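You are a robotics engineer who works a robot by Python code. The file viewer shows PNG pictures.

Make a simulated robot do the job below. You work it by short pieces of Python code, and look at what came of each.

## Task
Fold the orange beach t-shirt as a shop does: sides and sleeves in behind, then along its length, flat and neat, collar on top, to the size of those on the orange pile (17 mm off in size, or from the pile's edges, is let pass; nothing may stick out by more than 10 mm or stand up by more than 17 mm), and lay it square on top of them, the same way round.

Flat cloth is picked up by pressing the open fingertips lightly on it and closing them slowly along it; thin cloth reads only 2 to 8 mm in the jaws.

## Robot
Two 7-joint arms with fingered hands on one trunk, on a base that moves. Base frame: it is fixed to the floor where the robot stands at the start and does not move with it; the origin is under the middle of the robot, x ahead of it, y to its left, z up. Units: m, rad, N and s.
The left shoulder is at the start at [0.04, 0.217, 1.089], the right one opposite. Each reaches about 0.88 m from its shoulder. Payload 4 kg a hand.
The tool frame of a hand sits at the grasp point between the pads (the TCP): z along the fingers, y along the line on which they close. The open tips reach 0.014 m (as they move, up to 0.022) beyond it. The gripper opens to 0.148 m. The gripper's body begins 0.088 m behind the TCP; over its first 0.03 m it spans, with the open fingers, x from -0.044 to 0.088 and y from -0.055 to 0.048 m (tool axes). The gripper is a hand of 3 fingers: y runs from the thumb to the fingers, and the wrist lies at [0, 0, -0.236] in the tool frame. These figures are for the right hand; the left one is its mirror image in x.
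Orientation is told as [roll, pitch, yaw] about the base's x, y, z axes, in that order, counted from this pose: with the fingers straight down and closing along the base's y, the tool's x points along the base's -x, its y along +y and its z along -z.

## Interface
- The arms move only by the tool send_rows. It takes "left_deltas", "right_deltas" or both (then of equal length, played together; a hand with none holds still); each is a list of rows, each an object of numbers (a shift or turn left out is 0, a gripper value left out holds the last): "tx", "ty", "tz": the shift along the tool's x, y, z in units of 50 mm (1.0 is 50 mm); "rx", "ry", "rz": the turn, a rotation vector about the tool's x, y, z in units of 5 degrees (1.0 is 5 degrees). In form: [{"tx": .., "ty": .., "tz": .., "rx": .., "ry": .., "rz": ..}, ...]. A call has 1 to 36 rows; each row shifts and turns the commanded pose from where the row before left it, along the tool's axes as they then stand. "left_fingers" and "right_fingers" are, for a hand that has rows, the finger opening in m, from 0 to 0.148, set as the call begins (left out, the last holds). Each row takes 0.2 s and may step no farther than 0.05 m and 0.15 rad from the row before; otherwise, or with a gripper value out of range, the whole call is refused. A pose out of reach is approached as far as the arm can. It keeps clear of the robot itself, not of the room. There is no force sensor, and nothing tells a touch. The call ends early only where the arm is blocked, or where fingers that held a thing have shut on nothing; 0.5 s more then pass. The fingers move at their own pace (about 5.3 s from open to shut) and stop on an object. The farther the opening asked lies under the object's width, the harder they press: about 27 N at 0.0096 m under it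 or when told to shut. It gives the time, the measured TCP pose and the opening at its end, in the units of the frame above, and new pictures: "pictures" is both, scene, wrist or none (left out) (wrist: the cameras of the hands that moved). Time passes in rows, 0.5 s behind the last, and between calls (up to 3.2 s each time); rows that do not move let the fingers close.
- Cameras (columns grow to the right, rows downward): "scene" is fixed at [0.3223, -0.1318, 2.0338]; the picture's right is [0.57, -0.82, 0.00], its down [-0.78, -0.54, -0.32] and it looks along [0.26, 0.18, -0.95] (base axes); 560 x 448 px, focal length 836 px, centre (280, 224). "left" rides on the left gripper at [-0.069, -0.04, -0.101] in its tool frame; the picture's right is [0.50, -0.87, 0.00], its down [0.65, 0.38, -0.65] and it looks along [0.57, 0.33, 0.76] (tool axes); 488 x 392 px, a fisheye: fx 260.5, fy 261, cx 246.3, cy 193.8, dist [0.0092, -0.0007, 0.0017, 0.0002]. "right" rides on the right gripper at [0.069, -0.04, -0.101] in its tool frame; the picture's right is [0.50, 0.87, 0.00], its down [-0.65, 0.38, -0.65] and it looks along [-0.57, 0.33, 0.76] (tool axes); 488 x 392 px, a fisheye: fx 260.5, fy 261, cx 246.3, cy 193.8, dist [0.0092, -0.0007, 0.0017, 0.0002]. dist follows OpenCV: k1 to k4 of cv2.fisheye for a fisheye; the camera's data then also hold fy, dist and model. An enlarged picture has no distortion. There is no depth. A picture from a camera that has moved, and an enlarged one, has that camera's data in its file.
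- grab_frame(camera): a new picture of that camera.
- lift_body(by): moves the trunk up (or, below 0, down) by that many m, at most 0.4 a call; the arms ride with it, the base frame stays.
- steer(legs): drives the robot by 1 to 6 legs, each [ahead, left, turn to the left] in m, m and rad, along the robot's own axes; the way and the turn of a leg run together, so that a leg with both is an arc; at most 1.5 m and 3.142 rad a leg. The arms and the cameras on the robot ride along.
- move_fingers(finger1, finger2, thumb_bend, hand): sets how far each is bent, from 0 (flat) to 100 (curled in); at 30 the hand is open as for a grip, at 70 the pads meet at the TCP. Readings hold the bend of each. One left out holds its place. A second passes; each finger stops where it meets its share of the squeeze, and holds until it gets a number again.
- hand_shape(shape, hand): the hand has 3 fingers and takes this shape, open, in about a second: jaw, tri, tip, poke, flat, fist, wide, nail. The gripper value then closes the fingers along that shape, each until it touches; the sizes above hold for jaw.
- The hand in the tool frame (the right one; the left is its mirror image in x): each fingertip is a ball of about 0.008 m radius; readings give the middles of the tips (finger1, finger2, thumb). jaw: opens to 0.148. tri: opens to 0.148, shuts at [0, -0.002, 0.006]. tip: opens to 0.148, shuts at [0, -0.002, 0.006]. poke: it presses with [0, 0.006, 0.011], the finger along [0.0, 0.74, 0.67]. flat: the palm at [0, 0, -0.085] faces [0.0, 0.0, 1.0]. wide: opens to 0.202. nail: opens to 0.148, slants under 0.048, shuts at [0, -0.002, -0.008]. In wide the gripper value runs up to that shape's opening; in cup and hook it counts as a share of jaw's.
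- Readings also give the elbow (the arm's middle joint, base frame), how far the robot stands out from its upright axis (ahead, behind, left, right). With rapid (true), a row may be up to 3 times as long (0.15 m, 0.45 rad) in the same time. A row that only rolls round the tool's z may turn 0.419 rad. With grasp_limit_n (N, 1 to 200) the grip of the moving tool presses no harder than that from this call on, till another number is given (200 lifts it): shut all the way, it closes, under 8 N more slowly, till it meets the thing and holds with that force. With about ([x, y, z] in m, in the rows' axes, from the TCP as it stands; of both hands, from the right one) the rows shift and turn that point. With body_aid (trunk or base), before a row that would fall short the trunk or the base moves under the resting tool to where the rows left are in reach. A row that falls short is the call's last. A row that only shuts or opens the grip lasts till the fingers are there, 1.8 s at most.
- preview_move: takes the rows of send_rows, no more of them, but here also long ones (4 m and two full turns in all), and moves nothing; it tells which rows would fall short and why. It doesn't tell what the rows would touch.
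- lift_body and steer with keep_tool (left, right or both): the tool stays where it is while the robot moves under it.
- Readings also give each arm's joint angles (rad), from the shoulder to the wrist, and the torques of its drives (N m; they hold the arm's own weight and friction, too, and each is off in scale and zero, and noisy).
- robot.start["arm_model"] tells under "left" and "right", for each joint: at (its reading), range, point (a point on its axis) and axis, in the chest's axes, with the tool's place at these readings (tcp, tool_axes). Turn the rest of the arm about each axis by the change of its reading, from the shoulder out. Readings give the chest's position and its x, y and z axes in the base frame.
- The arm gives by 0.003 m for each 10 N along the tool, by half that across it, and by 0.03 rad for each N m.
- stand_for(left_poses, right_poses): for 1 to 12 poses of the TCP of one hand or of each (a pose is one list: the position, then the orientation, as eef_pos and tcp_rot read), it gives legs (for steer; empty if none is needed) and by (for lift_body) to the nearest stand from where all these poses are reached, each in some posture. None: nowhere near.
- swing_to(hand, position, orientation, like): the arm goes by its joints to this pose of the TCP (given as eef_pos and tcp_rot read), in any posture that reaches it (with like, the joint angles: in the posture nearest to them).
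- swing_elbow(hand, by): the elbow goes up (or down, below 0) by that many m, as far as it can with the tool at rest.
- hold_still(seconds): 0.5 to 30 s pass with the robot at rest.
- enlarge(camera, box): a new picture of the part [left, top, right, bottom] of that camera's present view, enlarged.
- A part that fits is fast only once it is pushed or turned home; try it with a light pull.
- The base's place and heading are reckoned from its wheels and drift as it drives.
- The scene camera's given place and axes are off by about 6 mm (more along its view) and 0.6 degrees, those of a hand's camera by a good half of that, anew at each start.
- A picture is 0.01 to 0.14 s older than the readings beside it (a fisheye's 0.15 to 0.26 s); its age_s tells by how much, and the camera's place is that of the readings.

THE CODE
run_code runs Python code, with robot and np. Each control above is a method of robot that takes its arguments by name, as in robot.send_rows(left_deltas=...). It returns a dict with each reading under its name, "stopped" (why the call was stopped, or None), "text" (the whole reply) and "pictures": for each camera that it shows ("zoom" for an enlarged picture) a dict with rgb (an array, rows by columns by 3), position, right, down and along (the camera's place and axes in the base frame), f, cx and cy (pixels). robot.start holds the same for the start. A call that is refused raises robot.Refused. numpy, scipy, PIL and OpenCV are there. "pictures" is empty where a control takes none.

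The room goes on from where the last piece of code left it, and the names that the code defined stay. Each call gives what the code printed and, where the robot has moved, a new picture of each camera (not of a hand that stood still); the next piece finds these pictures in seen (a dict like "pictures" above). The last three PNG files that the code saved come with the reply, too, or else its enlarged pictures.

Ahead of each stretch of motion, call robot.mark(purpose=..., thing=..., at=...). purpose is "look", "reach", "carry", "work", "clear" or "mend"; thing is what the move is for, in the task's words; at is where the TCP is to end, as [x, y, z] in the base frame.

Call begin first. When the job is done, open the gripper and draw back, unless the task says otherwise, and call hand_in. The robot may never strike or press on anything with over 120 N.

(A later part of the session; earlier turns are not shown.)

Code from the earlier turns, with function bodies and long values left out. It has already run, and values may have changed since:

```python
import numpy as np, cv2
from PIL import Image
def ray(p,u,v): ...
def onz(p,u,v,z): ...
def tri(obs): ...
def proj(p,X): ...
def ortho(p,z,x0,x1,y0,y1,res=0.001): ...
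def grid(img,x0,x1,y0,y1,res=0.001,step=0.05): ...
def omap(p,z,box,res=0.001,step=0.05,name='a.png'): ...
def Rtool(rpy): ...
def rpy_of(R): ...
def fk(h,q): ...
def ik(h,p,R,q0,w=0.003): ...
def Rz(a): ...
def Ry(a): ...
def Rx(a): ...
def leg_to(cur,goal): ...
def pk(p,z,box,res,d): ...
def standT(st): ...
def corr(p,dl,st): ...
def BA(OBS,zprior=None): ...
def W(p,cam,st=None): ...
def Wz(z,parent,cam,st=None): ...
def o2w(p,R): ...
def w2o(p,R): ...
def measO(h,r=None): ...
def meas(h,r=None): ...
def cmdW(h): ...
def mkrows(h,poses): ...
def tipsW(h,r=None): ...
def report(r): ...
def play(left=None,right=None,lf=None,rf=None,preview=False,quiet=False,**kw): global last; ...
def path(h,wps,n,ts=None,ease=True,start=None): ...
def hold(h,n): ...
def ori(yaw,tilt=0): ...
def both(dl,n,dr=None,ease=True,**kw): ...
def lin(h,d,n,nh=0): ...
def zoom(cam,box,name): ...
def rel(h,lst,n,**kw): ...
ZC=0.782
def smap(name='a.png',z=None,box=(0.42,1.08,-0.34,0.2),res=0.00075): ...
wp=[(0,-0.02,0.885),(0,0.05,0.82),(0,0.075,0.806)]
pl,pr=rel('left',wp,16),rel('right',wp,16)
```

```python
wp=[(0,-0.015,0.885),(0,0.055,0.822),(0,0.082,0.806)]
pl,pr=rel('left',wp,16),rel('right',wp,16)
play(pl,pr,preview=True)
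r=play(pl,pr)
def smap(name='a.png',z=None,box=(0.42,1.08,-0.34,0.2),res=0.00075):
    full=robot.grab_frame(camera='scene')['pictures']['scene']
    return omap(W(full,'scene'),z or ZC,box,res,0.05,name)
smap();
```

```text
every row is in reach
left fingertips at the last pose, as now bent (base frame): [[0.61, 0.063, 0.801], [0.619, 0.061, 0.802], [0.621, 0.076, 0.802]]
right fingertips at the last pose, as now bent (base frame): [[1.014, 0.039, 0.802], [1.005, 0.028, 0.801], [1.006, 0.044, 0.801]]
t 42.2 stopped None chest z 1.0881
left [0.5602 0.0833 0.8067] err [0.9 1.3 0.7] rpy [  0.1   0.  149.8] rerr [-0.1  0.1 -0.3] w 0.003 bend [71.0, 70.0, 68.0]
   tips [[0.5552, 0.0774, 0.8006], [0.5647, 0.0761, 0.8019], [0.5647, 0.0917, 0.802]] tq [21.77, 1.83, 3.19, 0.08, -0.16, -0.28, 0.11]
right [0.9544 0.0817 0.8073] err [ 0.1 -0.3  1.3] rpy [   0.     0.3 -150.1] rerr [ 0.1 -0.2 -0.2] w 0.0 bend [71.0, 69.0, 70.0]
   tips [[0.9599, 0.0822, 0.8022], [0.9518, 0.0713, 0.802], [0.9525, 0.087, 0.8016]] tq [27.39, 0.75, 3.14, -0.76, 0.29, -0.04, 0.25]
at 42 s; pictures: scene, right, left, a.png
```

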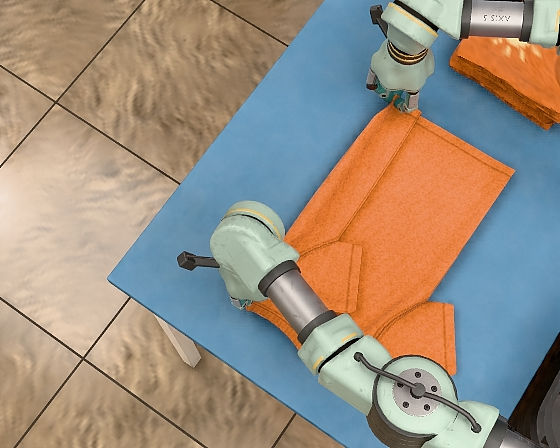

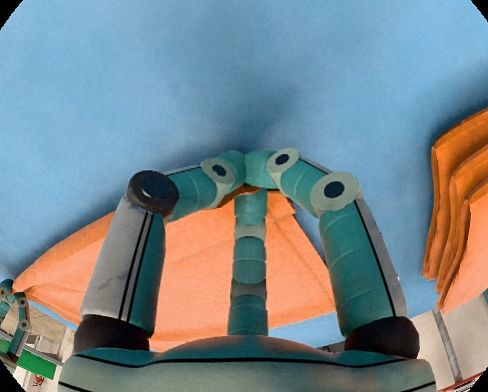

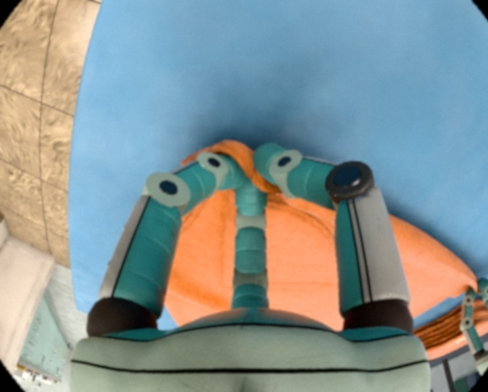

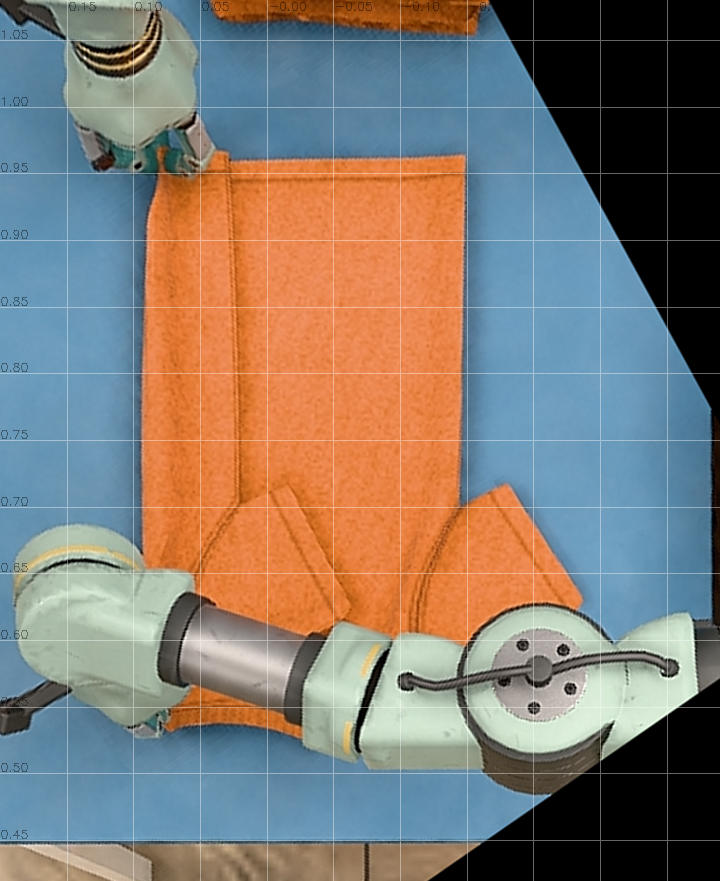

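```python
robot.mark(purpose='clear',thing='orange beach t-shirt',at=list(w2o([0.954,0.085,0.85],np.eye(3))[0]))
r=play(lin('left',[-0.003,0.004,-0.001],4,3),lin('right',[0.003,0.004,-0.001],4,3),0.042,0.042,quiet=True)
robot.mark(purpose='reach',thing='orange beach t-shirt',at=list(w2o([0.96,-0.125,0.86],np.eye(3))[0]))
pL=cmdW('left')[0];pR=cmdW('right')[0]
pl=path('left',[(pL+[0,-0.002,0.035],ori(150)),([0.59,-0.03,0.885],ori(150)),([0.635,-0.20,0.865],ori(150))],18,ts=[0.2,0.5,1])
pr=path('right',[(pR+[0,-0.002,0.035],ori(210)),([0.958,0.0,0.885],ori(210)),([0.96,-0.125,0.865],ori(210))],18,ts=[0.2,0.5,1])
r=play(pl,pr)
smap();
```

```text
t 49.0 stopped None chest z 1.0884
left [ 0.6358 -0.2007  0.8663] err [ 0.8 -0.7  1.3] rpy [  0.    0.  149.8] rerr [ 0.   0.  -0.2] w 0.0432 bend [59.0, 59.0, 58.0]
   tips [[0.6075, -0.2001, 0.8598], [0.6499, -0.2251, 0.8604], [0.6508, -0.1757, 0.8598]] tq [14.79, 1.91, 6.03, 1.02, -0.12, -0.3, 0.14]
right [ 0.9603 -0.1269  0.8663] err [ 0.3 -1.9  1.3] rpy [   0.     0.3 -150.2] rerr [ 0.1 -0.2 -0.2] w 0.0421 bend [58.0, 59.0, 58.0]
   tips [[0.9903, -0.1268, 0.8603], [0.946, -0.1516, 0.8603], [0.9456, -0.1022, 0.8606]] tq [18.59, -1.11, 4.84, -1.03, 0.33, -0.14, 0.23]
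at 49 s; pictures: scene, right, left, a.png
```

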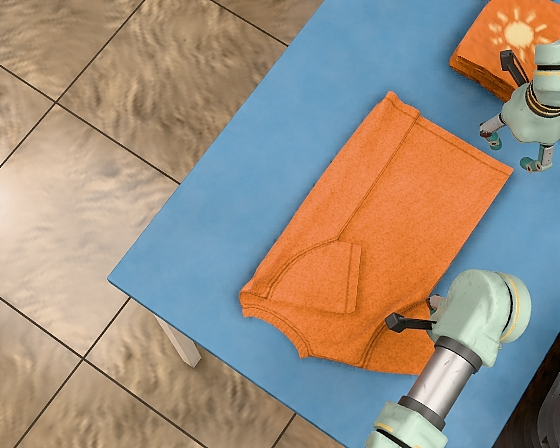

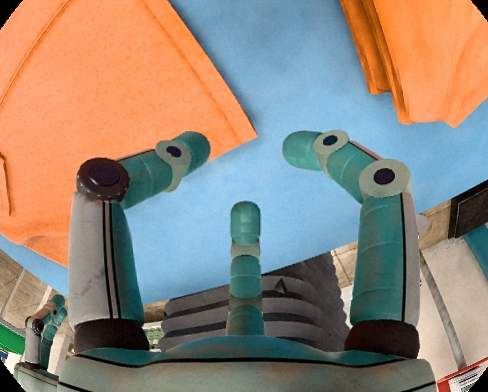

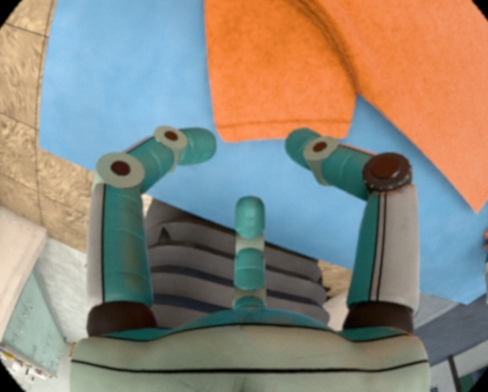

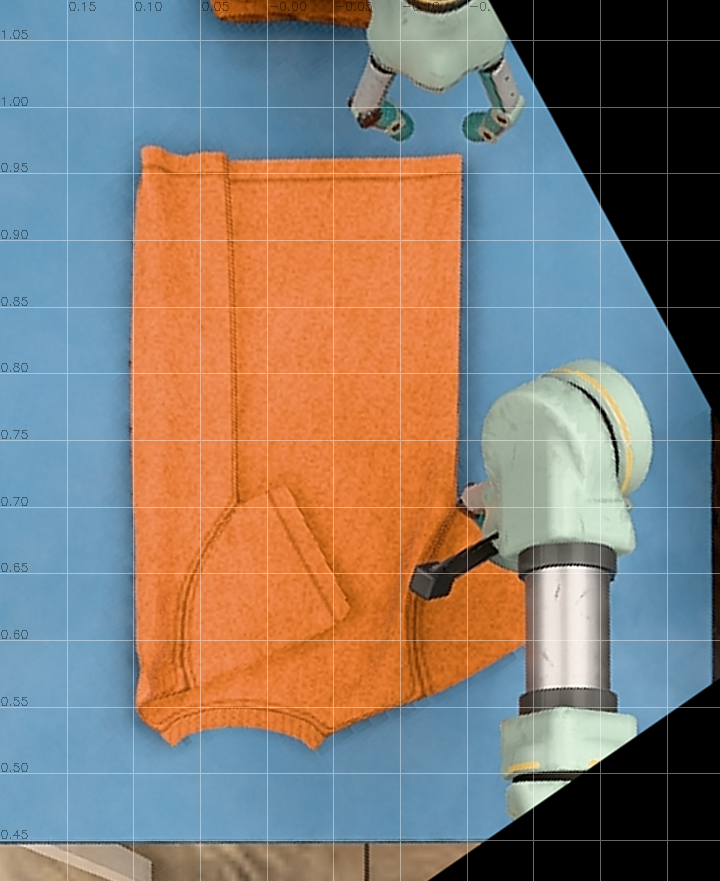

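```python
R3=seen['right'];L3=seen['left']
z1=robot.enlarge(camera='scene',box=[360,75,460,155])['pictures']['zoom']['rgb']
z2=robot.enlarge(camera='scene',box=[225,230,385,358])['pictures']['zoom']['rgb']
Image.fromarray(np.hstack([z1,z2])).save('a.png')
omap(W(R3,'right'),ZC,(0.68,1.0,-0.22,0.12),0.0005,0.02,'b.png');omap(W(L3,'left'),ZC,(0.52,0.84,-0.28,-0.0),0.0005,0.02,'c.png');
```

```text
at 49 s; pictures: a.png, b.png, c.png
```

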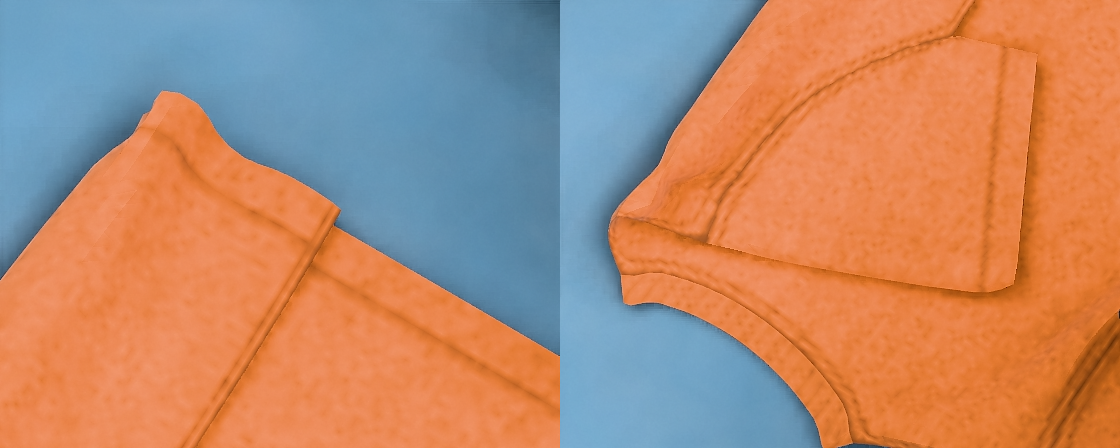

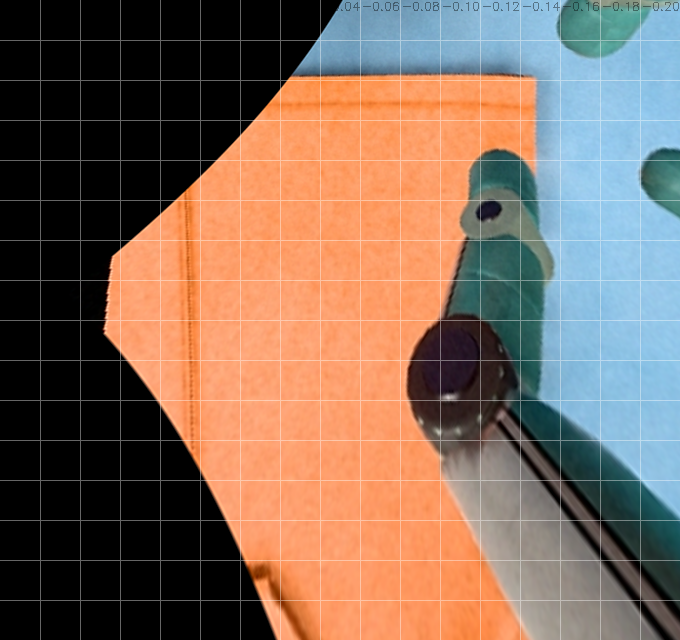

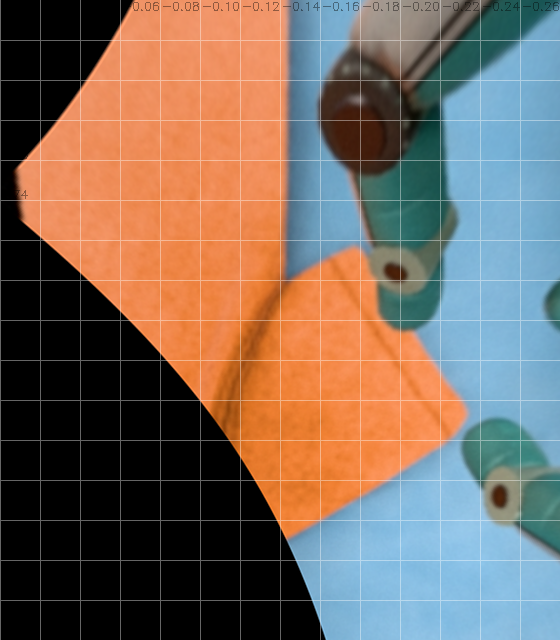

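```python
def u2(a): return np.array([np.cos(np.radians(a)),np.sin(np.radians(a)),0])
pLg=np.array([0.6205,-0.2145,0.792]);pRg=np.array([0.9603,-0.1293,0.792])
robot.mark(purpose='reach',thing='orange beach t-shirt',at=list(w2o(pRg,np.eye(3))[0]))
pl=path('left',[(pLg+[0,0,0.015],ori(183.7)),(pLg,ori(183.7))],11,ts=[0.7,1])
pr=path('right',[(pRg+[0,0,0.015],ori(210)),(pRg,ori(210))],11,ts=[0.7,1])
r=play(pl,pr)
zoom('right',[170,90,330,250],'a.png');zoom('left',[170,90,330,250],'b.png');
```

```text
t 51.6 stopped None chest z 1.0879
left [ 0.6213 -0.2158  0.7955] err [ 0.8 -1.3  3.5] rpy [  -0.4    0.2 -176.2] rerr [ 0.4 -0.1  0.1] w 0.0435 bend [59.0, 59.0, 58.0]
   tips [[0.5975, -0.231, 0.7888], [0.6466, -0.2281, 0.7896], [0.6186, -0.1864, 0.7908]] tq [11.49, 2.21, 4.36, 3.04, 0.28, -0.16, 0.15]
right [ 0.9599 -0.1302  0.7957] err [-0.4 -0.9  3.7] rpy [  -0.3    0.4 -150.2] rerr [ 0.4 -0.2 -0.2] w 0.0424 bend [58.0, 59.0, 58.0]
   tips [[0.9898, -0.1301, 0.7897], [0.9456, -0.1549, 0.7896], [0.9452, -0.1055, 0.7901]] tq [16.19, 0.96, 3.9, 0.2, 0.45, 0.03, 0.23]
at 52 s; pictures: scene, right, left, a.png, b.png
```

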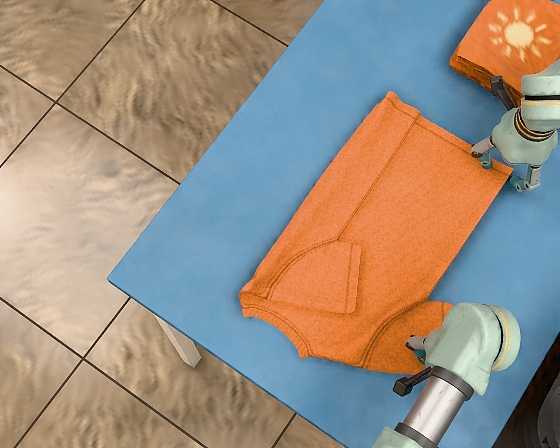

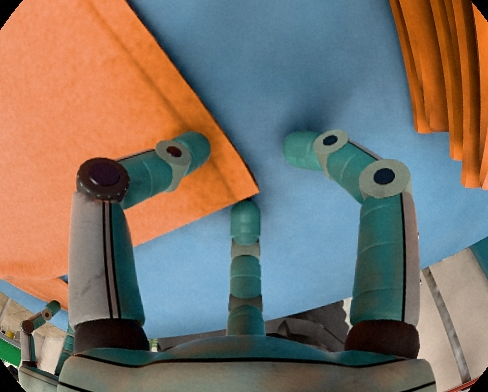

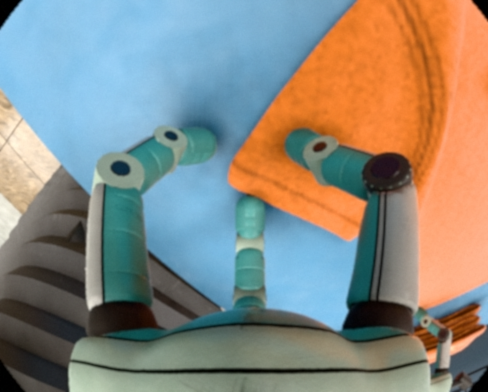

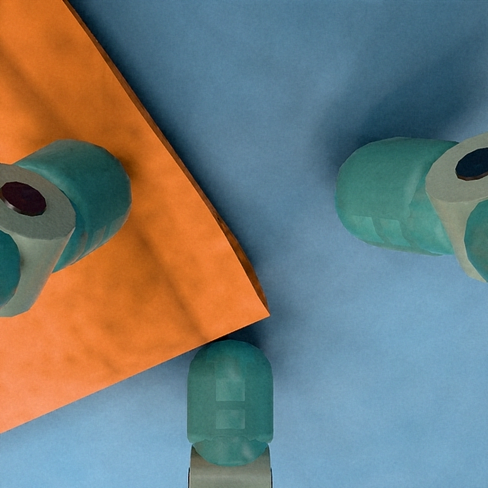

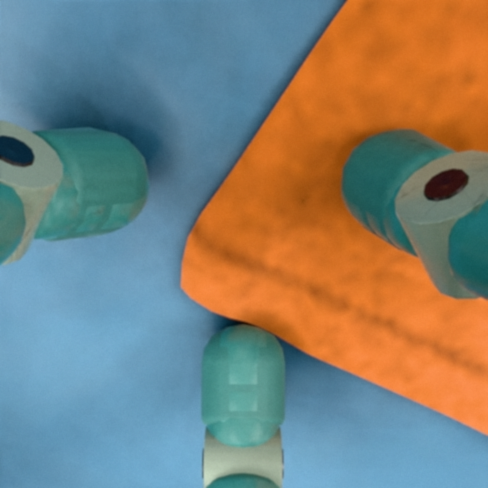

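```python
robot.mark(purpose='work',thing='orange beach t-shirt',at=list(w2o([0.95,-0.045,0.803],np.eye(3))[0]))
r=play(lin('left',0.0196*u2(93.7),7,4),lin('right',0.0196*u2(120),7,4),0.0,0.0)
zoom('right',[170,90,330,250],'a.png');zoom('left',[170,90,330,250],'b.png');
```

```text
t 54.1 stopped None chest z 1.0878
left [ 0.6207 -0.196   0.7965] err [ 1.5 -1.   4.5] rpy [  -0.3    0.3 -176.3] rerr [ 0.3 -0.3 -0. ] w 0.0 bend [69.0, 69.0, 69.0]
   tips [[0.6132, -0.2011, 0.789], [0.6287, -0.2006, 0.7895], [0.621, -0.187, 0.7904]] tq [12.16, 2.94, 3.9, 1.87, -0.33, -0.3, 0.26]
right [ 0.95   -0.1136  0.796 ] err [-0.5 -1.3  4. ] rpy [  -0.2    0.4 -150.1] rerr [ 0.4 -0.2 -0.1] w 0.0 bend [70.0, 69.0, 69.0]
   tips [[0.9558, -0.1136, 0.789], [0.9451, -0.1211, 0.7891], [0.9458, -0.1061, 0.7902]] tq [16.61, 0.66, 3.87, 0.43, 0.36, -0.22, 0.24]
at 54 s; pictures: scene, right, left, a.png, b.png
```

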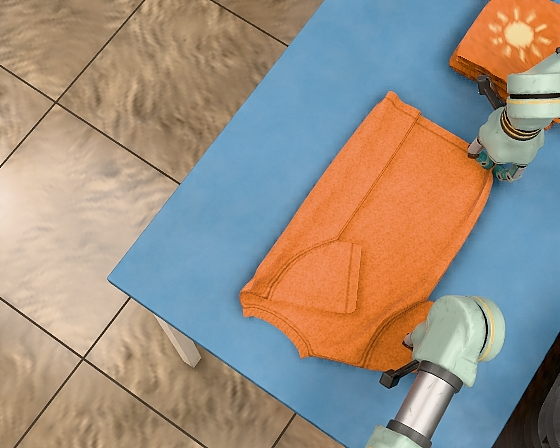

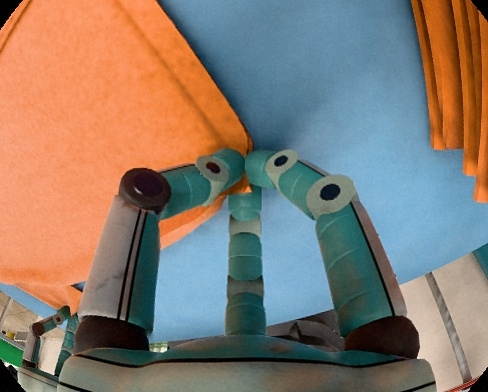

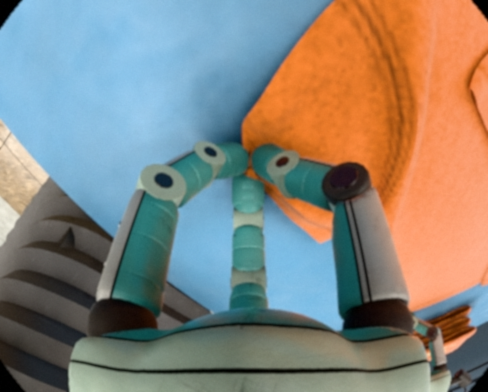

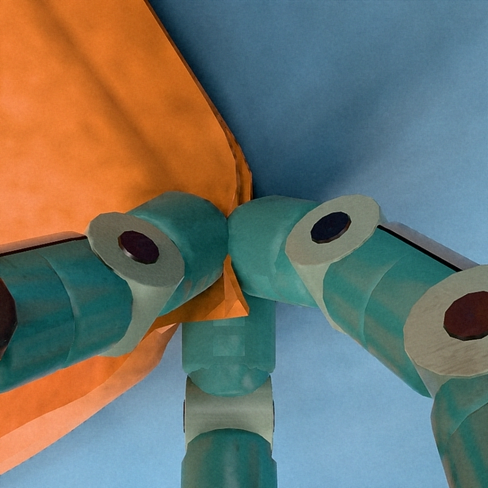

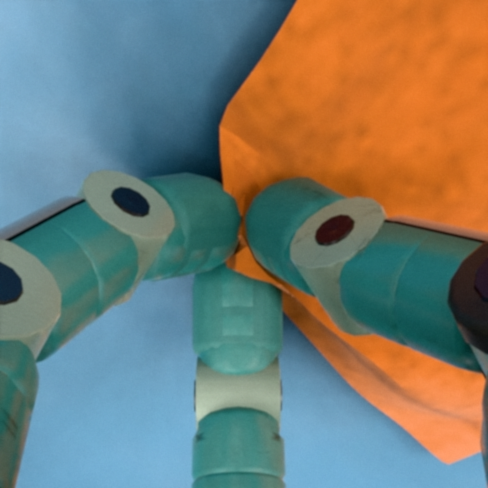

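```python
def arc2(th):
    c=(1-np.cos(np.radians(th)))/2;sn=np.sin(np.radians(th))
    pl=np.array([0.6192+0.003*c,-0.195+(0.034+0.195)*c,0.794+0.014*c+0.098*sn])
    pr=np.array([0.9505,-0.1123+(-0.044+0.1123)*c,0.794+0.009*c+0.033*sn**0.8 if sn>0 else 0.803])
    return (pl,ori(183.7-55*th/180)),(pr,ori(210))
ths=[3,8,15,23,32,42,52,62,71,78,82]
A=[arc2(t) for t in ths]
r=play([a[0] for a in A],[a[1] for a in A])
zoom('right',[170,90,330,250],'a.png');zoom('left',[170,90,330,250],'b.png');smap('c.png');
```

```text
t 56.8 stopped None chest z 1.0878
left [ 0.6208 -0.0975  0.8988] err [ 0.3 -1.   1.7] rpy [  0.1   0.1 158.6] rerr [-0.1 -0.1 -0.1] w 0.0 bend [69.0, 69.0, 69.0]
   tips [[0.6126, -0.0994, 0.8917], [0.6269, -0.1055, 0.8914], [0.6248, -0.0895, 0.8927]] tq [17.76, 0.65, 7.05, 0.57, -0.2, -0.27, 0.04]
right [ 0.9507 -0.0843  0.8319] err [ 0.2 -1.4  1.3] rpy [   0.     0.3 -150.2] rerr [ 0.1 -0.2 -0.2] w 0.0 bend [70.0, 69.0, 69.0]
   tips [[0.9565, -0.0843, 0.8249], [0.9458, -0.0918, 0.8251], [0.9466, -0.0768, 0.8261]] tq [21.32, -0.01, 4.93, -0.5, 0.32, -0.09, 0.18]
at 57 s; pictures: scene, right, left, a.png, b.png, c.png
```

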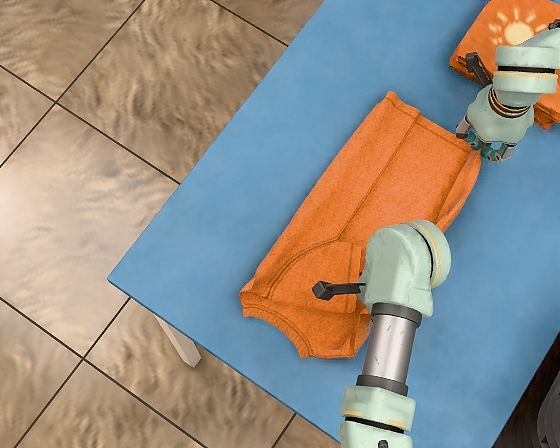

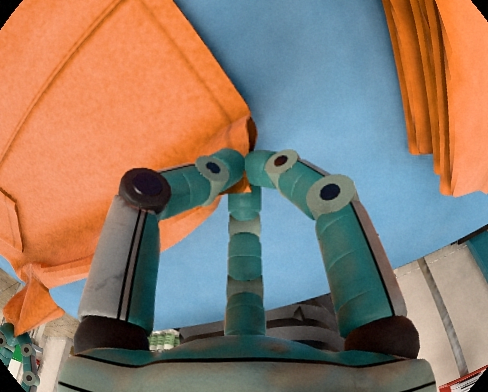

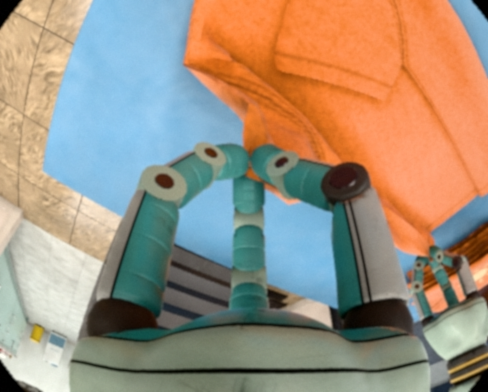

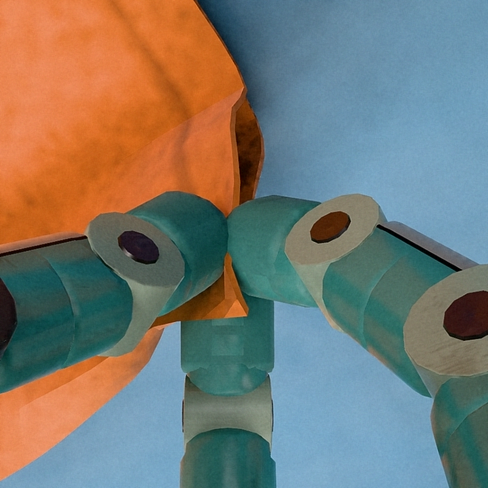

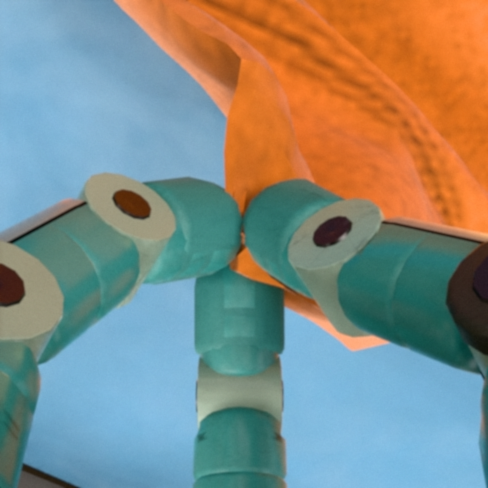

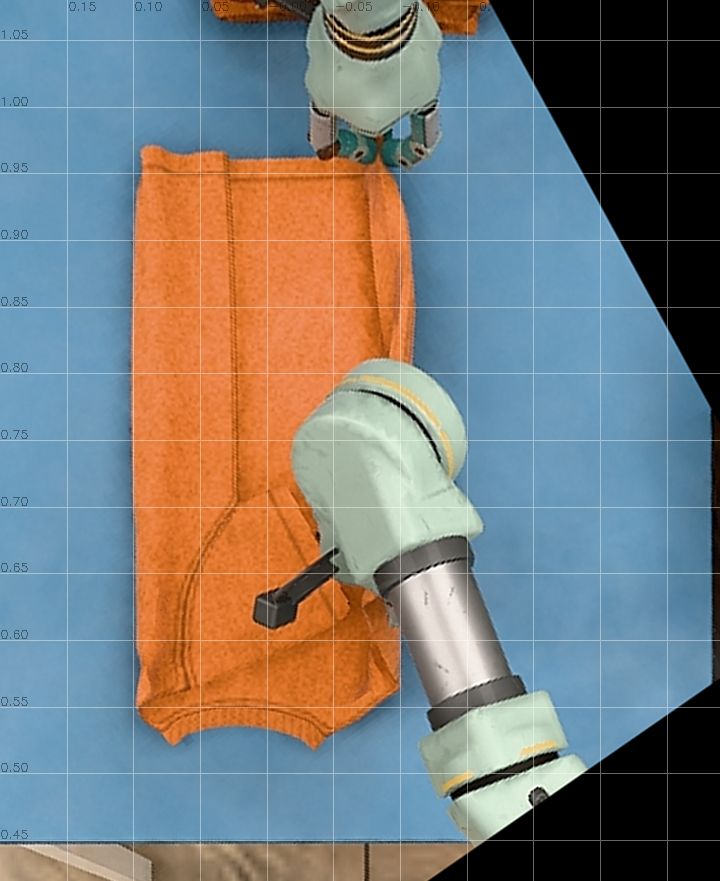

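```python
zoom('right',[0,150,230,380],'a.png');zoom('left',[240,100,470,330],'b.png');zoom('scene',[400,140,520,260],'c.png');
```

```text
at 57 s; pictures: a.png, b.png, c.png
```

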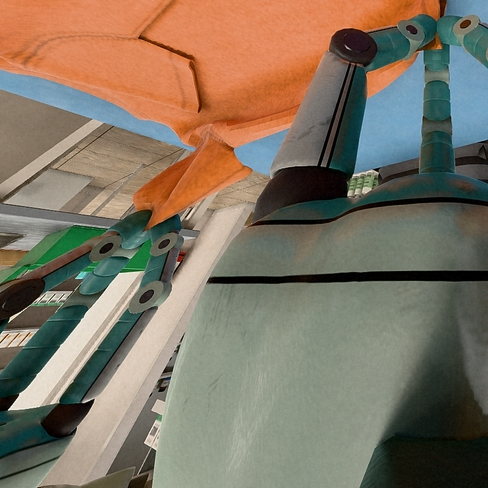

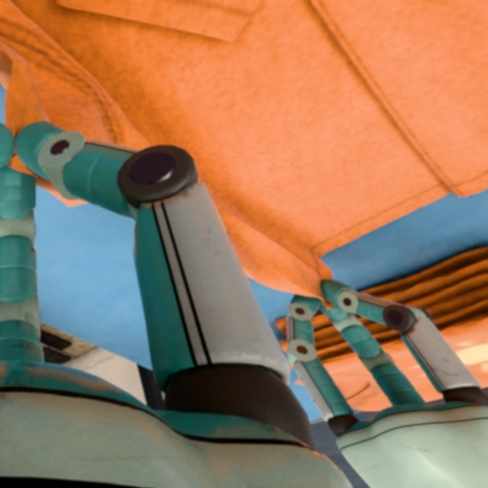

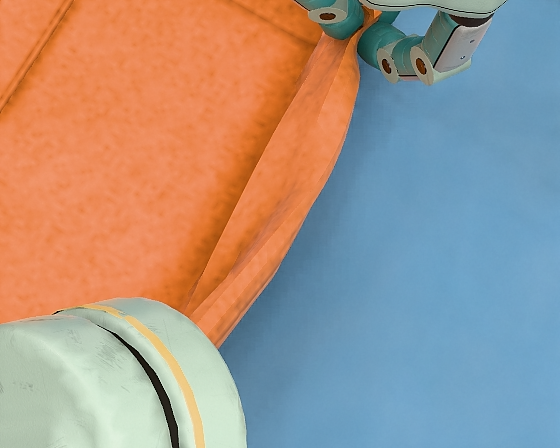

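```python
pl=path('left',[([0.614,-0.075,0.922],ori(155)),([0.612,-0.04,0.925],ori(148))],7)
pr=path('right',[([0.952,-0.072,0.851],ori(210)),([0.952,-0.05,0.855],ori(210))],7)
r=play(pl,pr)
zoom('right',[0,150,230,380],'a.png');zoom('scene',[380,120,520,260],'b.png');smap('c.png');
```

```text
t 59.2 stopped None chest z 1.0878
left [ 0.6131 -0.0409  0.9263] err [ 1.1 -0.9  1.3] rpy [  0.1   0.1 148.1] rerr [-0.2 -0.   0.1] w 0.0 bend [69.0, 69.0, 69.0]
   tips [[0.6047, -0.0413, 0.9192], [0.6177, -0.0499, 0.9189], [0.6185, -0.0338, 0.9202]] tq [19.84, 0.77, 6.75, 0.6, -0.14, -0.32, 0.16]
right [ 0.952  -0.0513  0.8564] err [-0.  -1.3  1.4] rpy [   0.     0.3 -150.2] rerr [ 0.1 -0.2 -0.2] w 0.0 bend [70.0, 69.0, 69.0]
   tips [[0.9578, -0.0513, 0.8494], [0.9471, -0.0588, 0.8496], [0.9478, -0.0438, 0.8506]] tq [22.54, -0.55, 4.85, -0.68, 0.29, -0.1, 0.22]
at 59 s; pictures: scene, right, left, a.png, b.png, c.png
```

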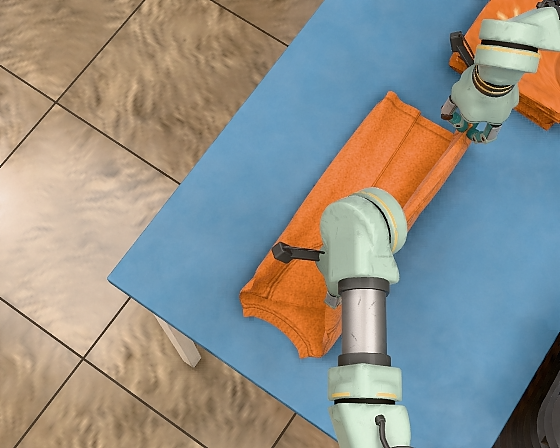

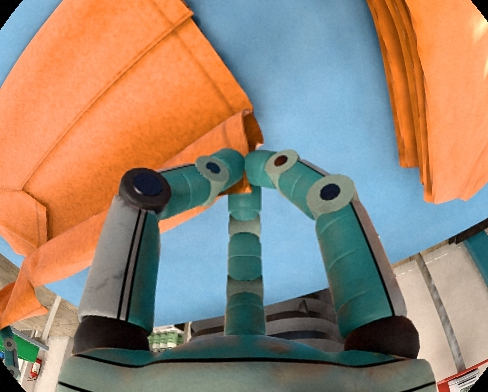

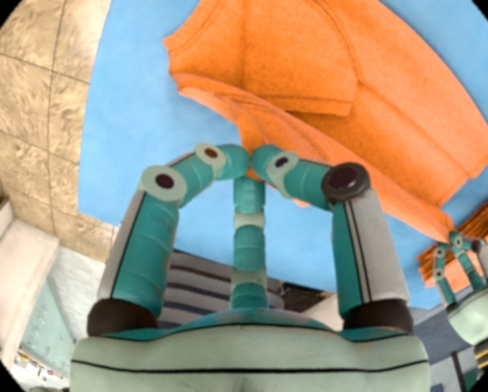

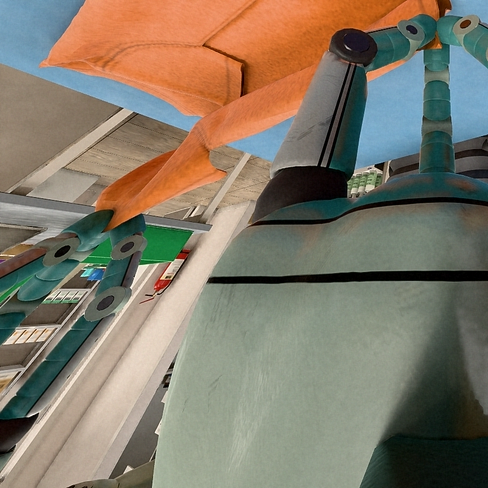

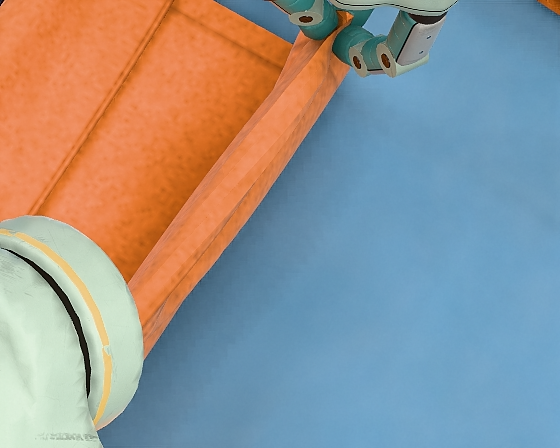

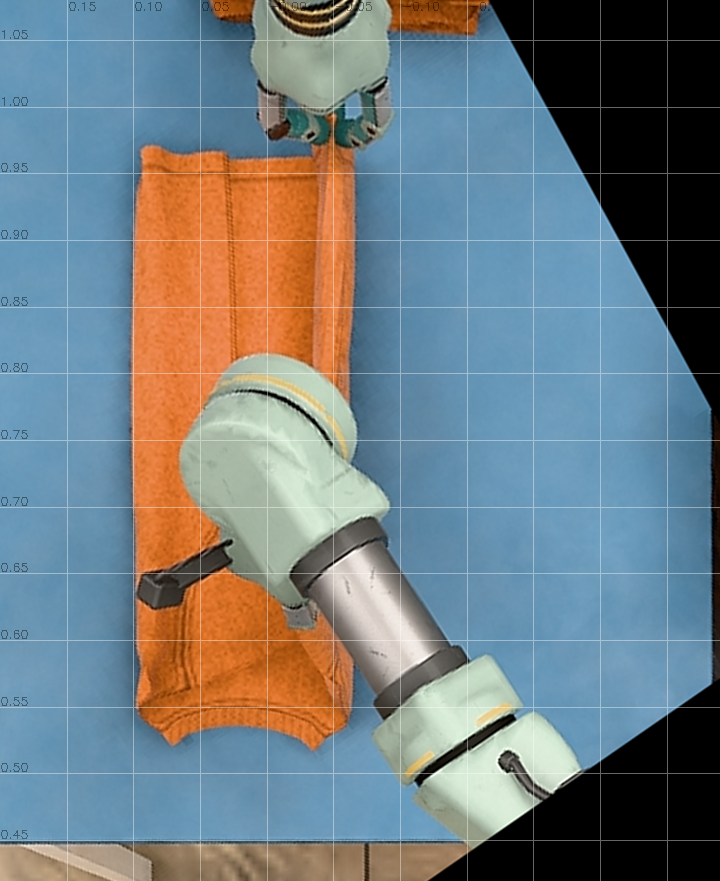

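```python
pl=path('left',[([0.617,0.005,0.888],ori(140)),([0.622,0.036,0.84],ori(132)),([0.623,0.040,0.818],ori(128))],12)
pr=path('right',[([0.951,-0.036,0.842],ori(210)),([0.950,-0.034,0.823],ori(210)),([0.950,-0.038,0.811],ori(210))],12)
r=play(pl,pr)
zoom('right',[0,130,250,380],'a.png');zoom('scene',[360,110,500,250],'b.png');smap('c.png');
```

```text
t 62.3 stopped None chest z 1.0878
left [0.6244 0.0393 0.8192] err [ 1.4 -0.7  1.2] rpy [  0.1  -0.1 128.2] rerr [0.  0.2 0.2] w 0.0 bend [69.0, 69.0, 69.0]
   tips [[0.6163, 0.0417, 0.8121], [0.6256, 0.0293, 0.8118], [0.6319, 0.0441, 0.8131]] tq [21.31, 1.19, 5.78, 0.82, -0.1, -0.31, 0.08]
right [ 0.9501 -0.0392  0.8125] err [ 0.1 -1.2  1.5] rpy [  -0.1    0.3 -150.2] rerr [ 0.2 -0.2 -0.2] w 0.0 bend [70.0, 69.0, 69.0]
   tips [[0.9559, -0.0392, 0.8055], [0.9452, -0.0467, 0.8057], [0.9459, -0.0317, 0.8067]] tq [21.71, -0.15, 5.18, -0.35, 0.32, -0.13, 0.22]
at 62 s; pictures: scene, right, left, a.png, b.png, c.png
```

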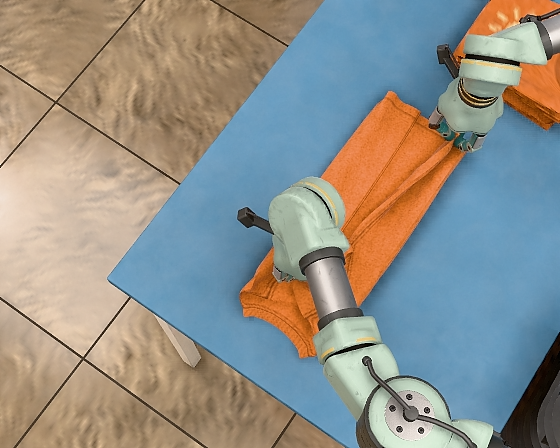

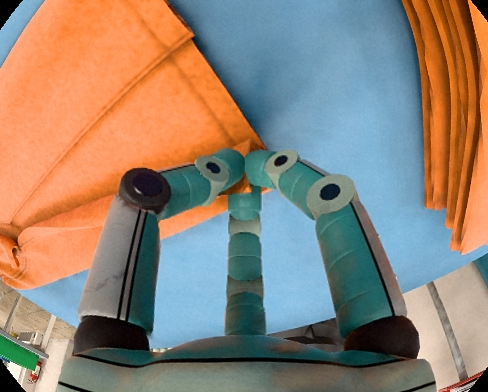

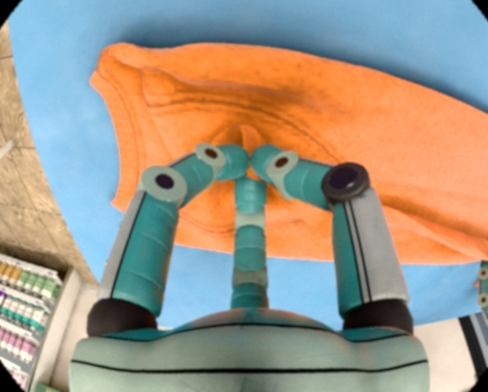

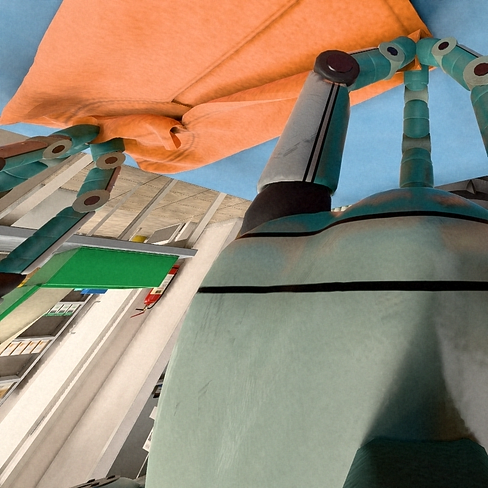

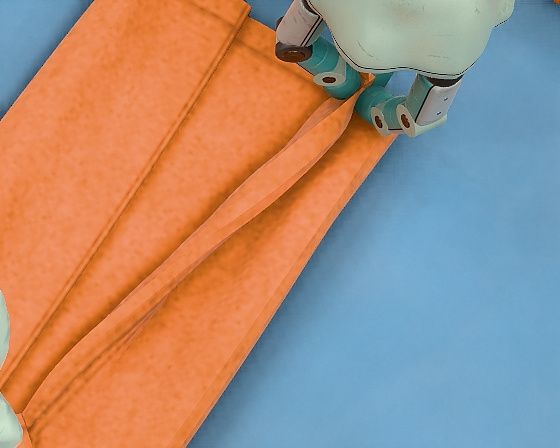

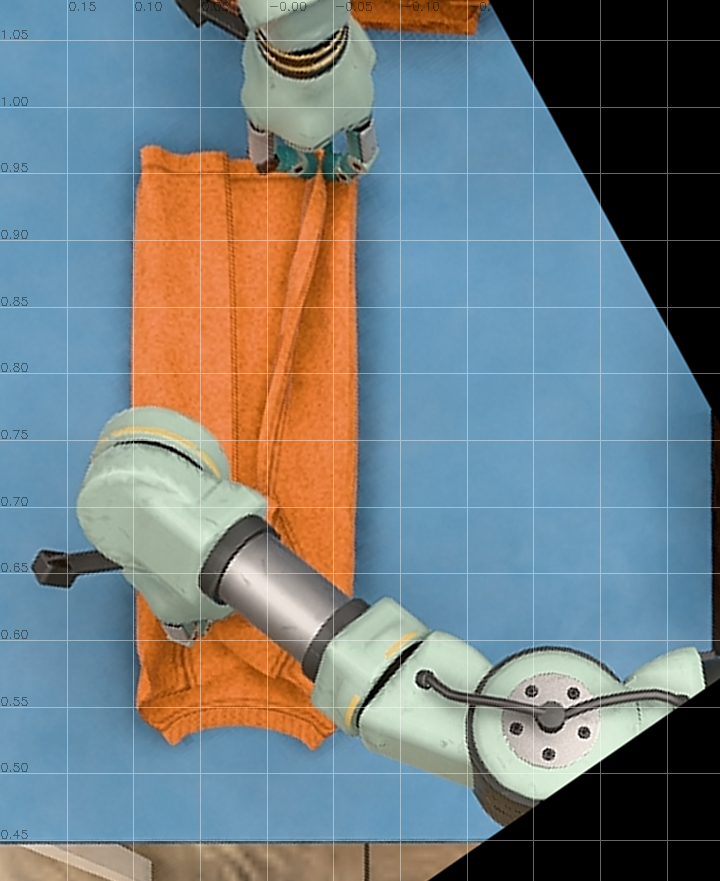

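```python
zoom('left',[120,60,400,340],'a.png');zoom('right',[0,210,80,290],'b.png');zoom('scene',[240,220,400,360],'c.png');
```

```text
at 62 s; pictures: a.png, b.png, c.png
```

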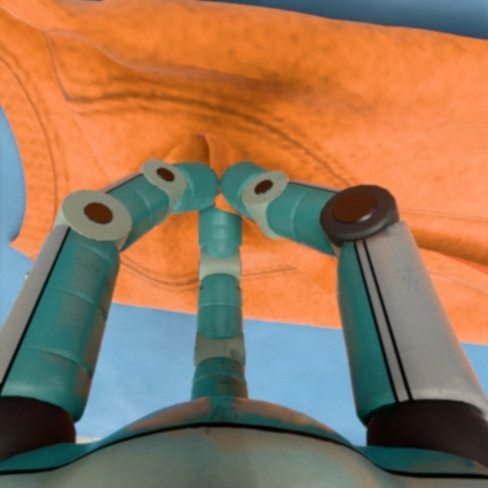

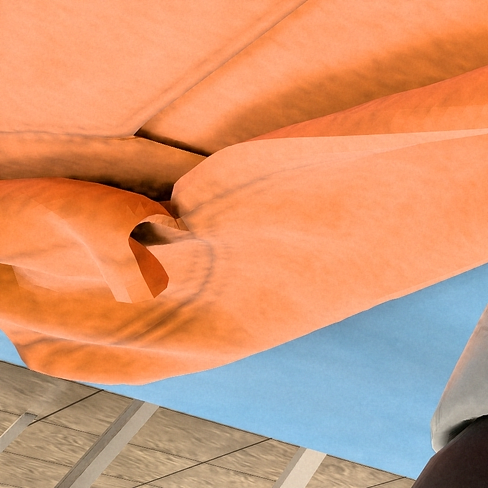

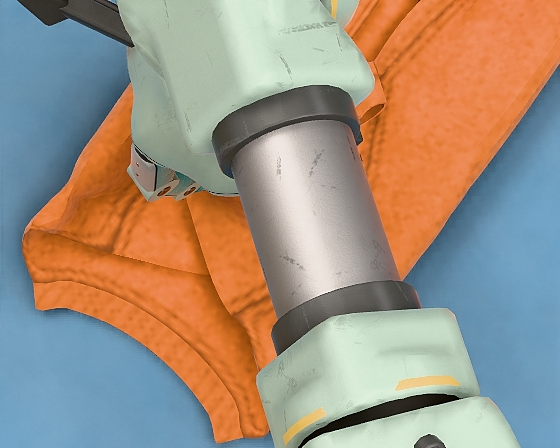

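```python
robot.mark(purpose='mend',thing='orange beach t-shirt',at=list(w2o([0.95,-0.058,0.805],np.eye(3))[0]))
pl=path('left',[([0.621,0.008,0.875],ori(152)),([0.618,-0.04,0.918],ori(175))],11)
pr=path('right',[([0.951,-0.048,0.835],ori(210)),([0.952,-0.066,0.845],ori(210))],11)
r=play(pl,pr)
zoom('right',[0,130,250,380],'a.png');zoom('scene',[360,110,500,250],'b.png');smap('c.png');
```

```text
t 65.1 stopped None chest z 1.09
left [ 0.6188 -0.0405  0.9194] err [ 0.8 -0.5  1.4] rpy [ -0.1   0.  175.2] rerr [ 0.1 -0.   0.2] w 0.0 bend [69.0, 69.0, 69.0]
   tips [[0.6106, -0.0441, 0.9116], [0.627, -0.0464, 0.912], [0.6204, -0.0317, 0.9133]] tq [18.31, 0.78, 6.13, 0.33, -0.16, -0.17, 0.21]
right [ 0.9516 -0.0672  0.8463] err [-0.4 -1.2  1.3] rpy [  -0.1    0.3 -150.2] rerr [ 0.2 -0.2 -0.2] w 0.0 bend [70.0, 69.0, 69.0]
   tips [[0.9574, -0.0672, 0.8393], [0.9468, -0.0747, 0.8395], [0.9475, -0.0596, 0.8405]] tq [21.65, -0.31, 4.92, -0.89, 0.38, 0.01, 0.18]
at 65 s; pictures: scene, right, left, a.png, b.png, c.png
```

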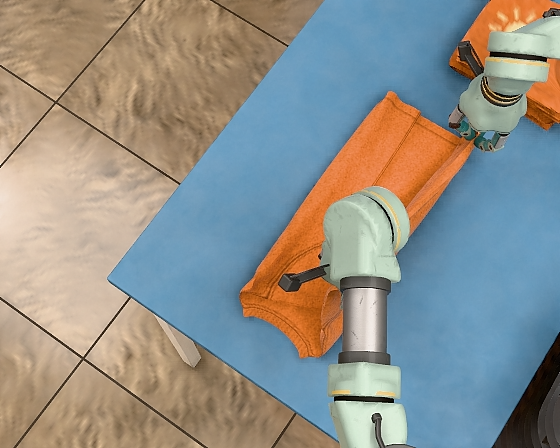

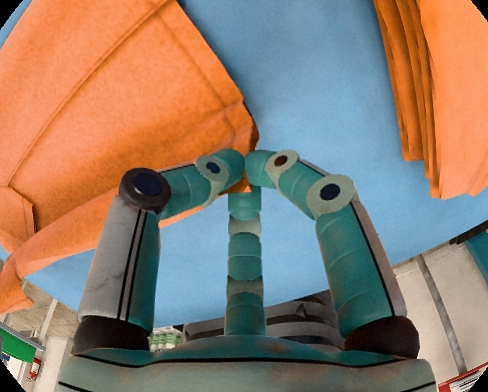

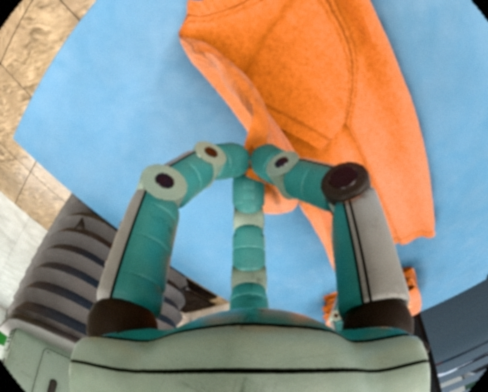

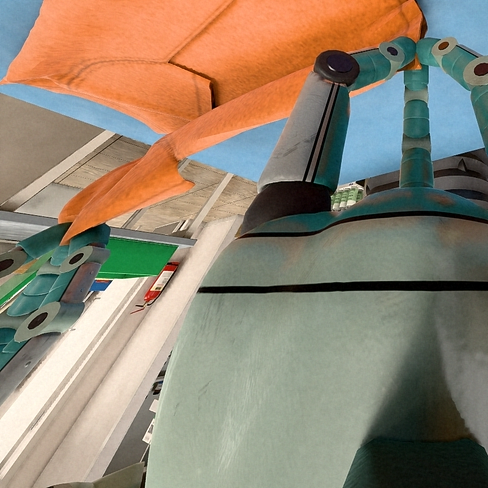

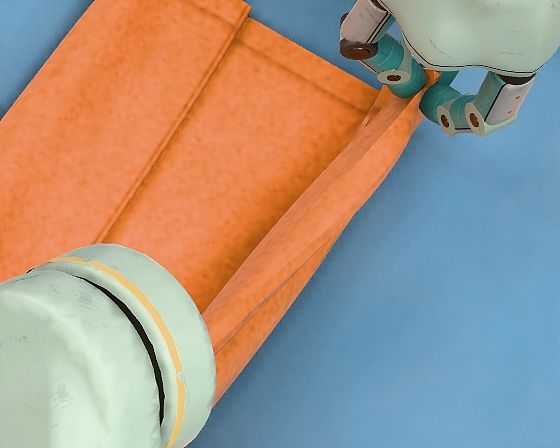

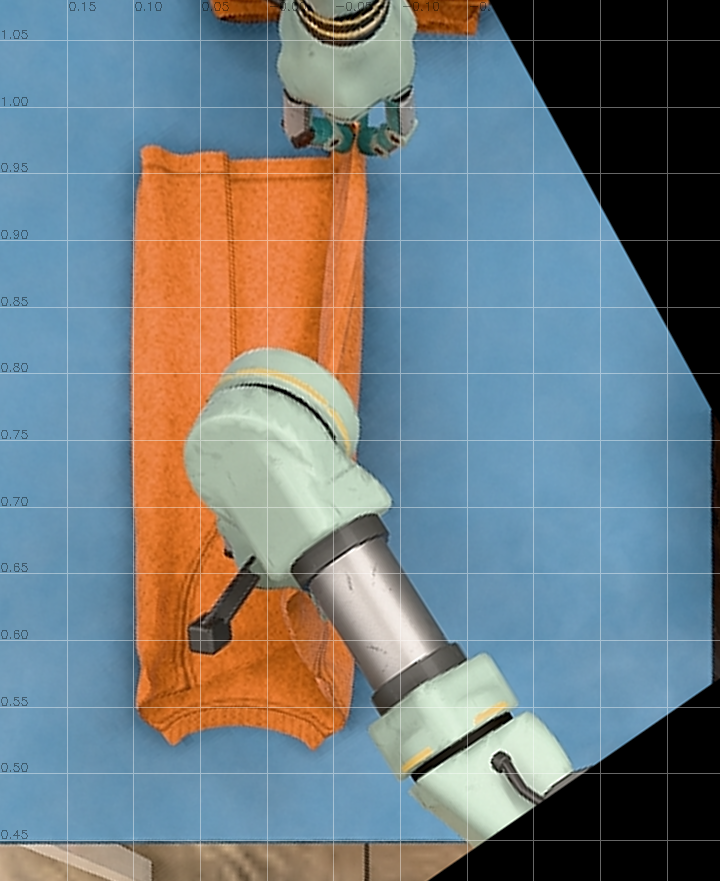

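```python
pl=path('left',[([0.630,-0.084,0.922],ori(165))],6)
pr=path('right',[([0.951,-0.078,0.838],ori(210))],6)
r=play(pl,pr)
zoom('right',[0,130,250,380],'a.png');zoom('left',[140,0,420,280],'b.png');smap('c.png');
```

```text
t 66.7 stopped None chest z 1.09
left [ 0.6312 -0.0851  0.9228] err [ 1.2 -1.1  0.8] rpy [  0.2   0.2 165.2] rerr [-0.3 -0.1  0.2] w 0.0 bend [69.0, 69.0, 69.0]
   tips [[0.6225, -0.0872, 0.915], [0.6382, -0.0923, 0.9154], [0.6342, -0.0767, 0.9167]] tq [18.0, 2.02, 7.54, 0.79, -0.07, -0.17, 0.16]
right [ 0.9509 -0.0793  0.8402] err [-0.1 -1.3  2.2] rpy [  -0.1    0.4 -150.2] rerr [ 0.3 -0.3 -0.2] w 0.0 bend [70.0, 69.0, 69.0]
   tips [[0.9568, -0.0793, 0.8332], [0.9461, -0.0868, 0.8333], [0.9468, -0.0717, 0.8344]] tq [20.35, -0.27, 5.07, -0.47, 0.32, -0.07, 0.26]
at 67 s; pictures: scene, right, left, a.png, b.png, c.png
```

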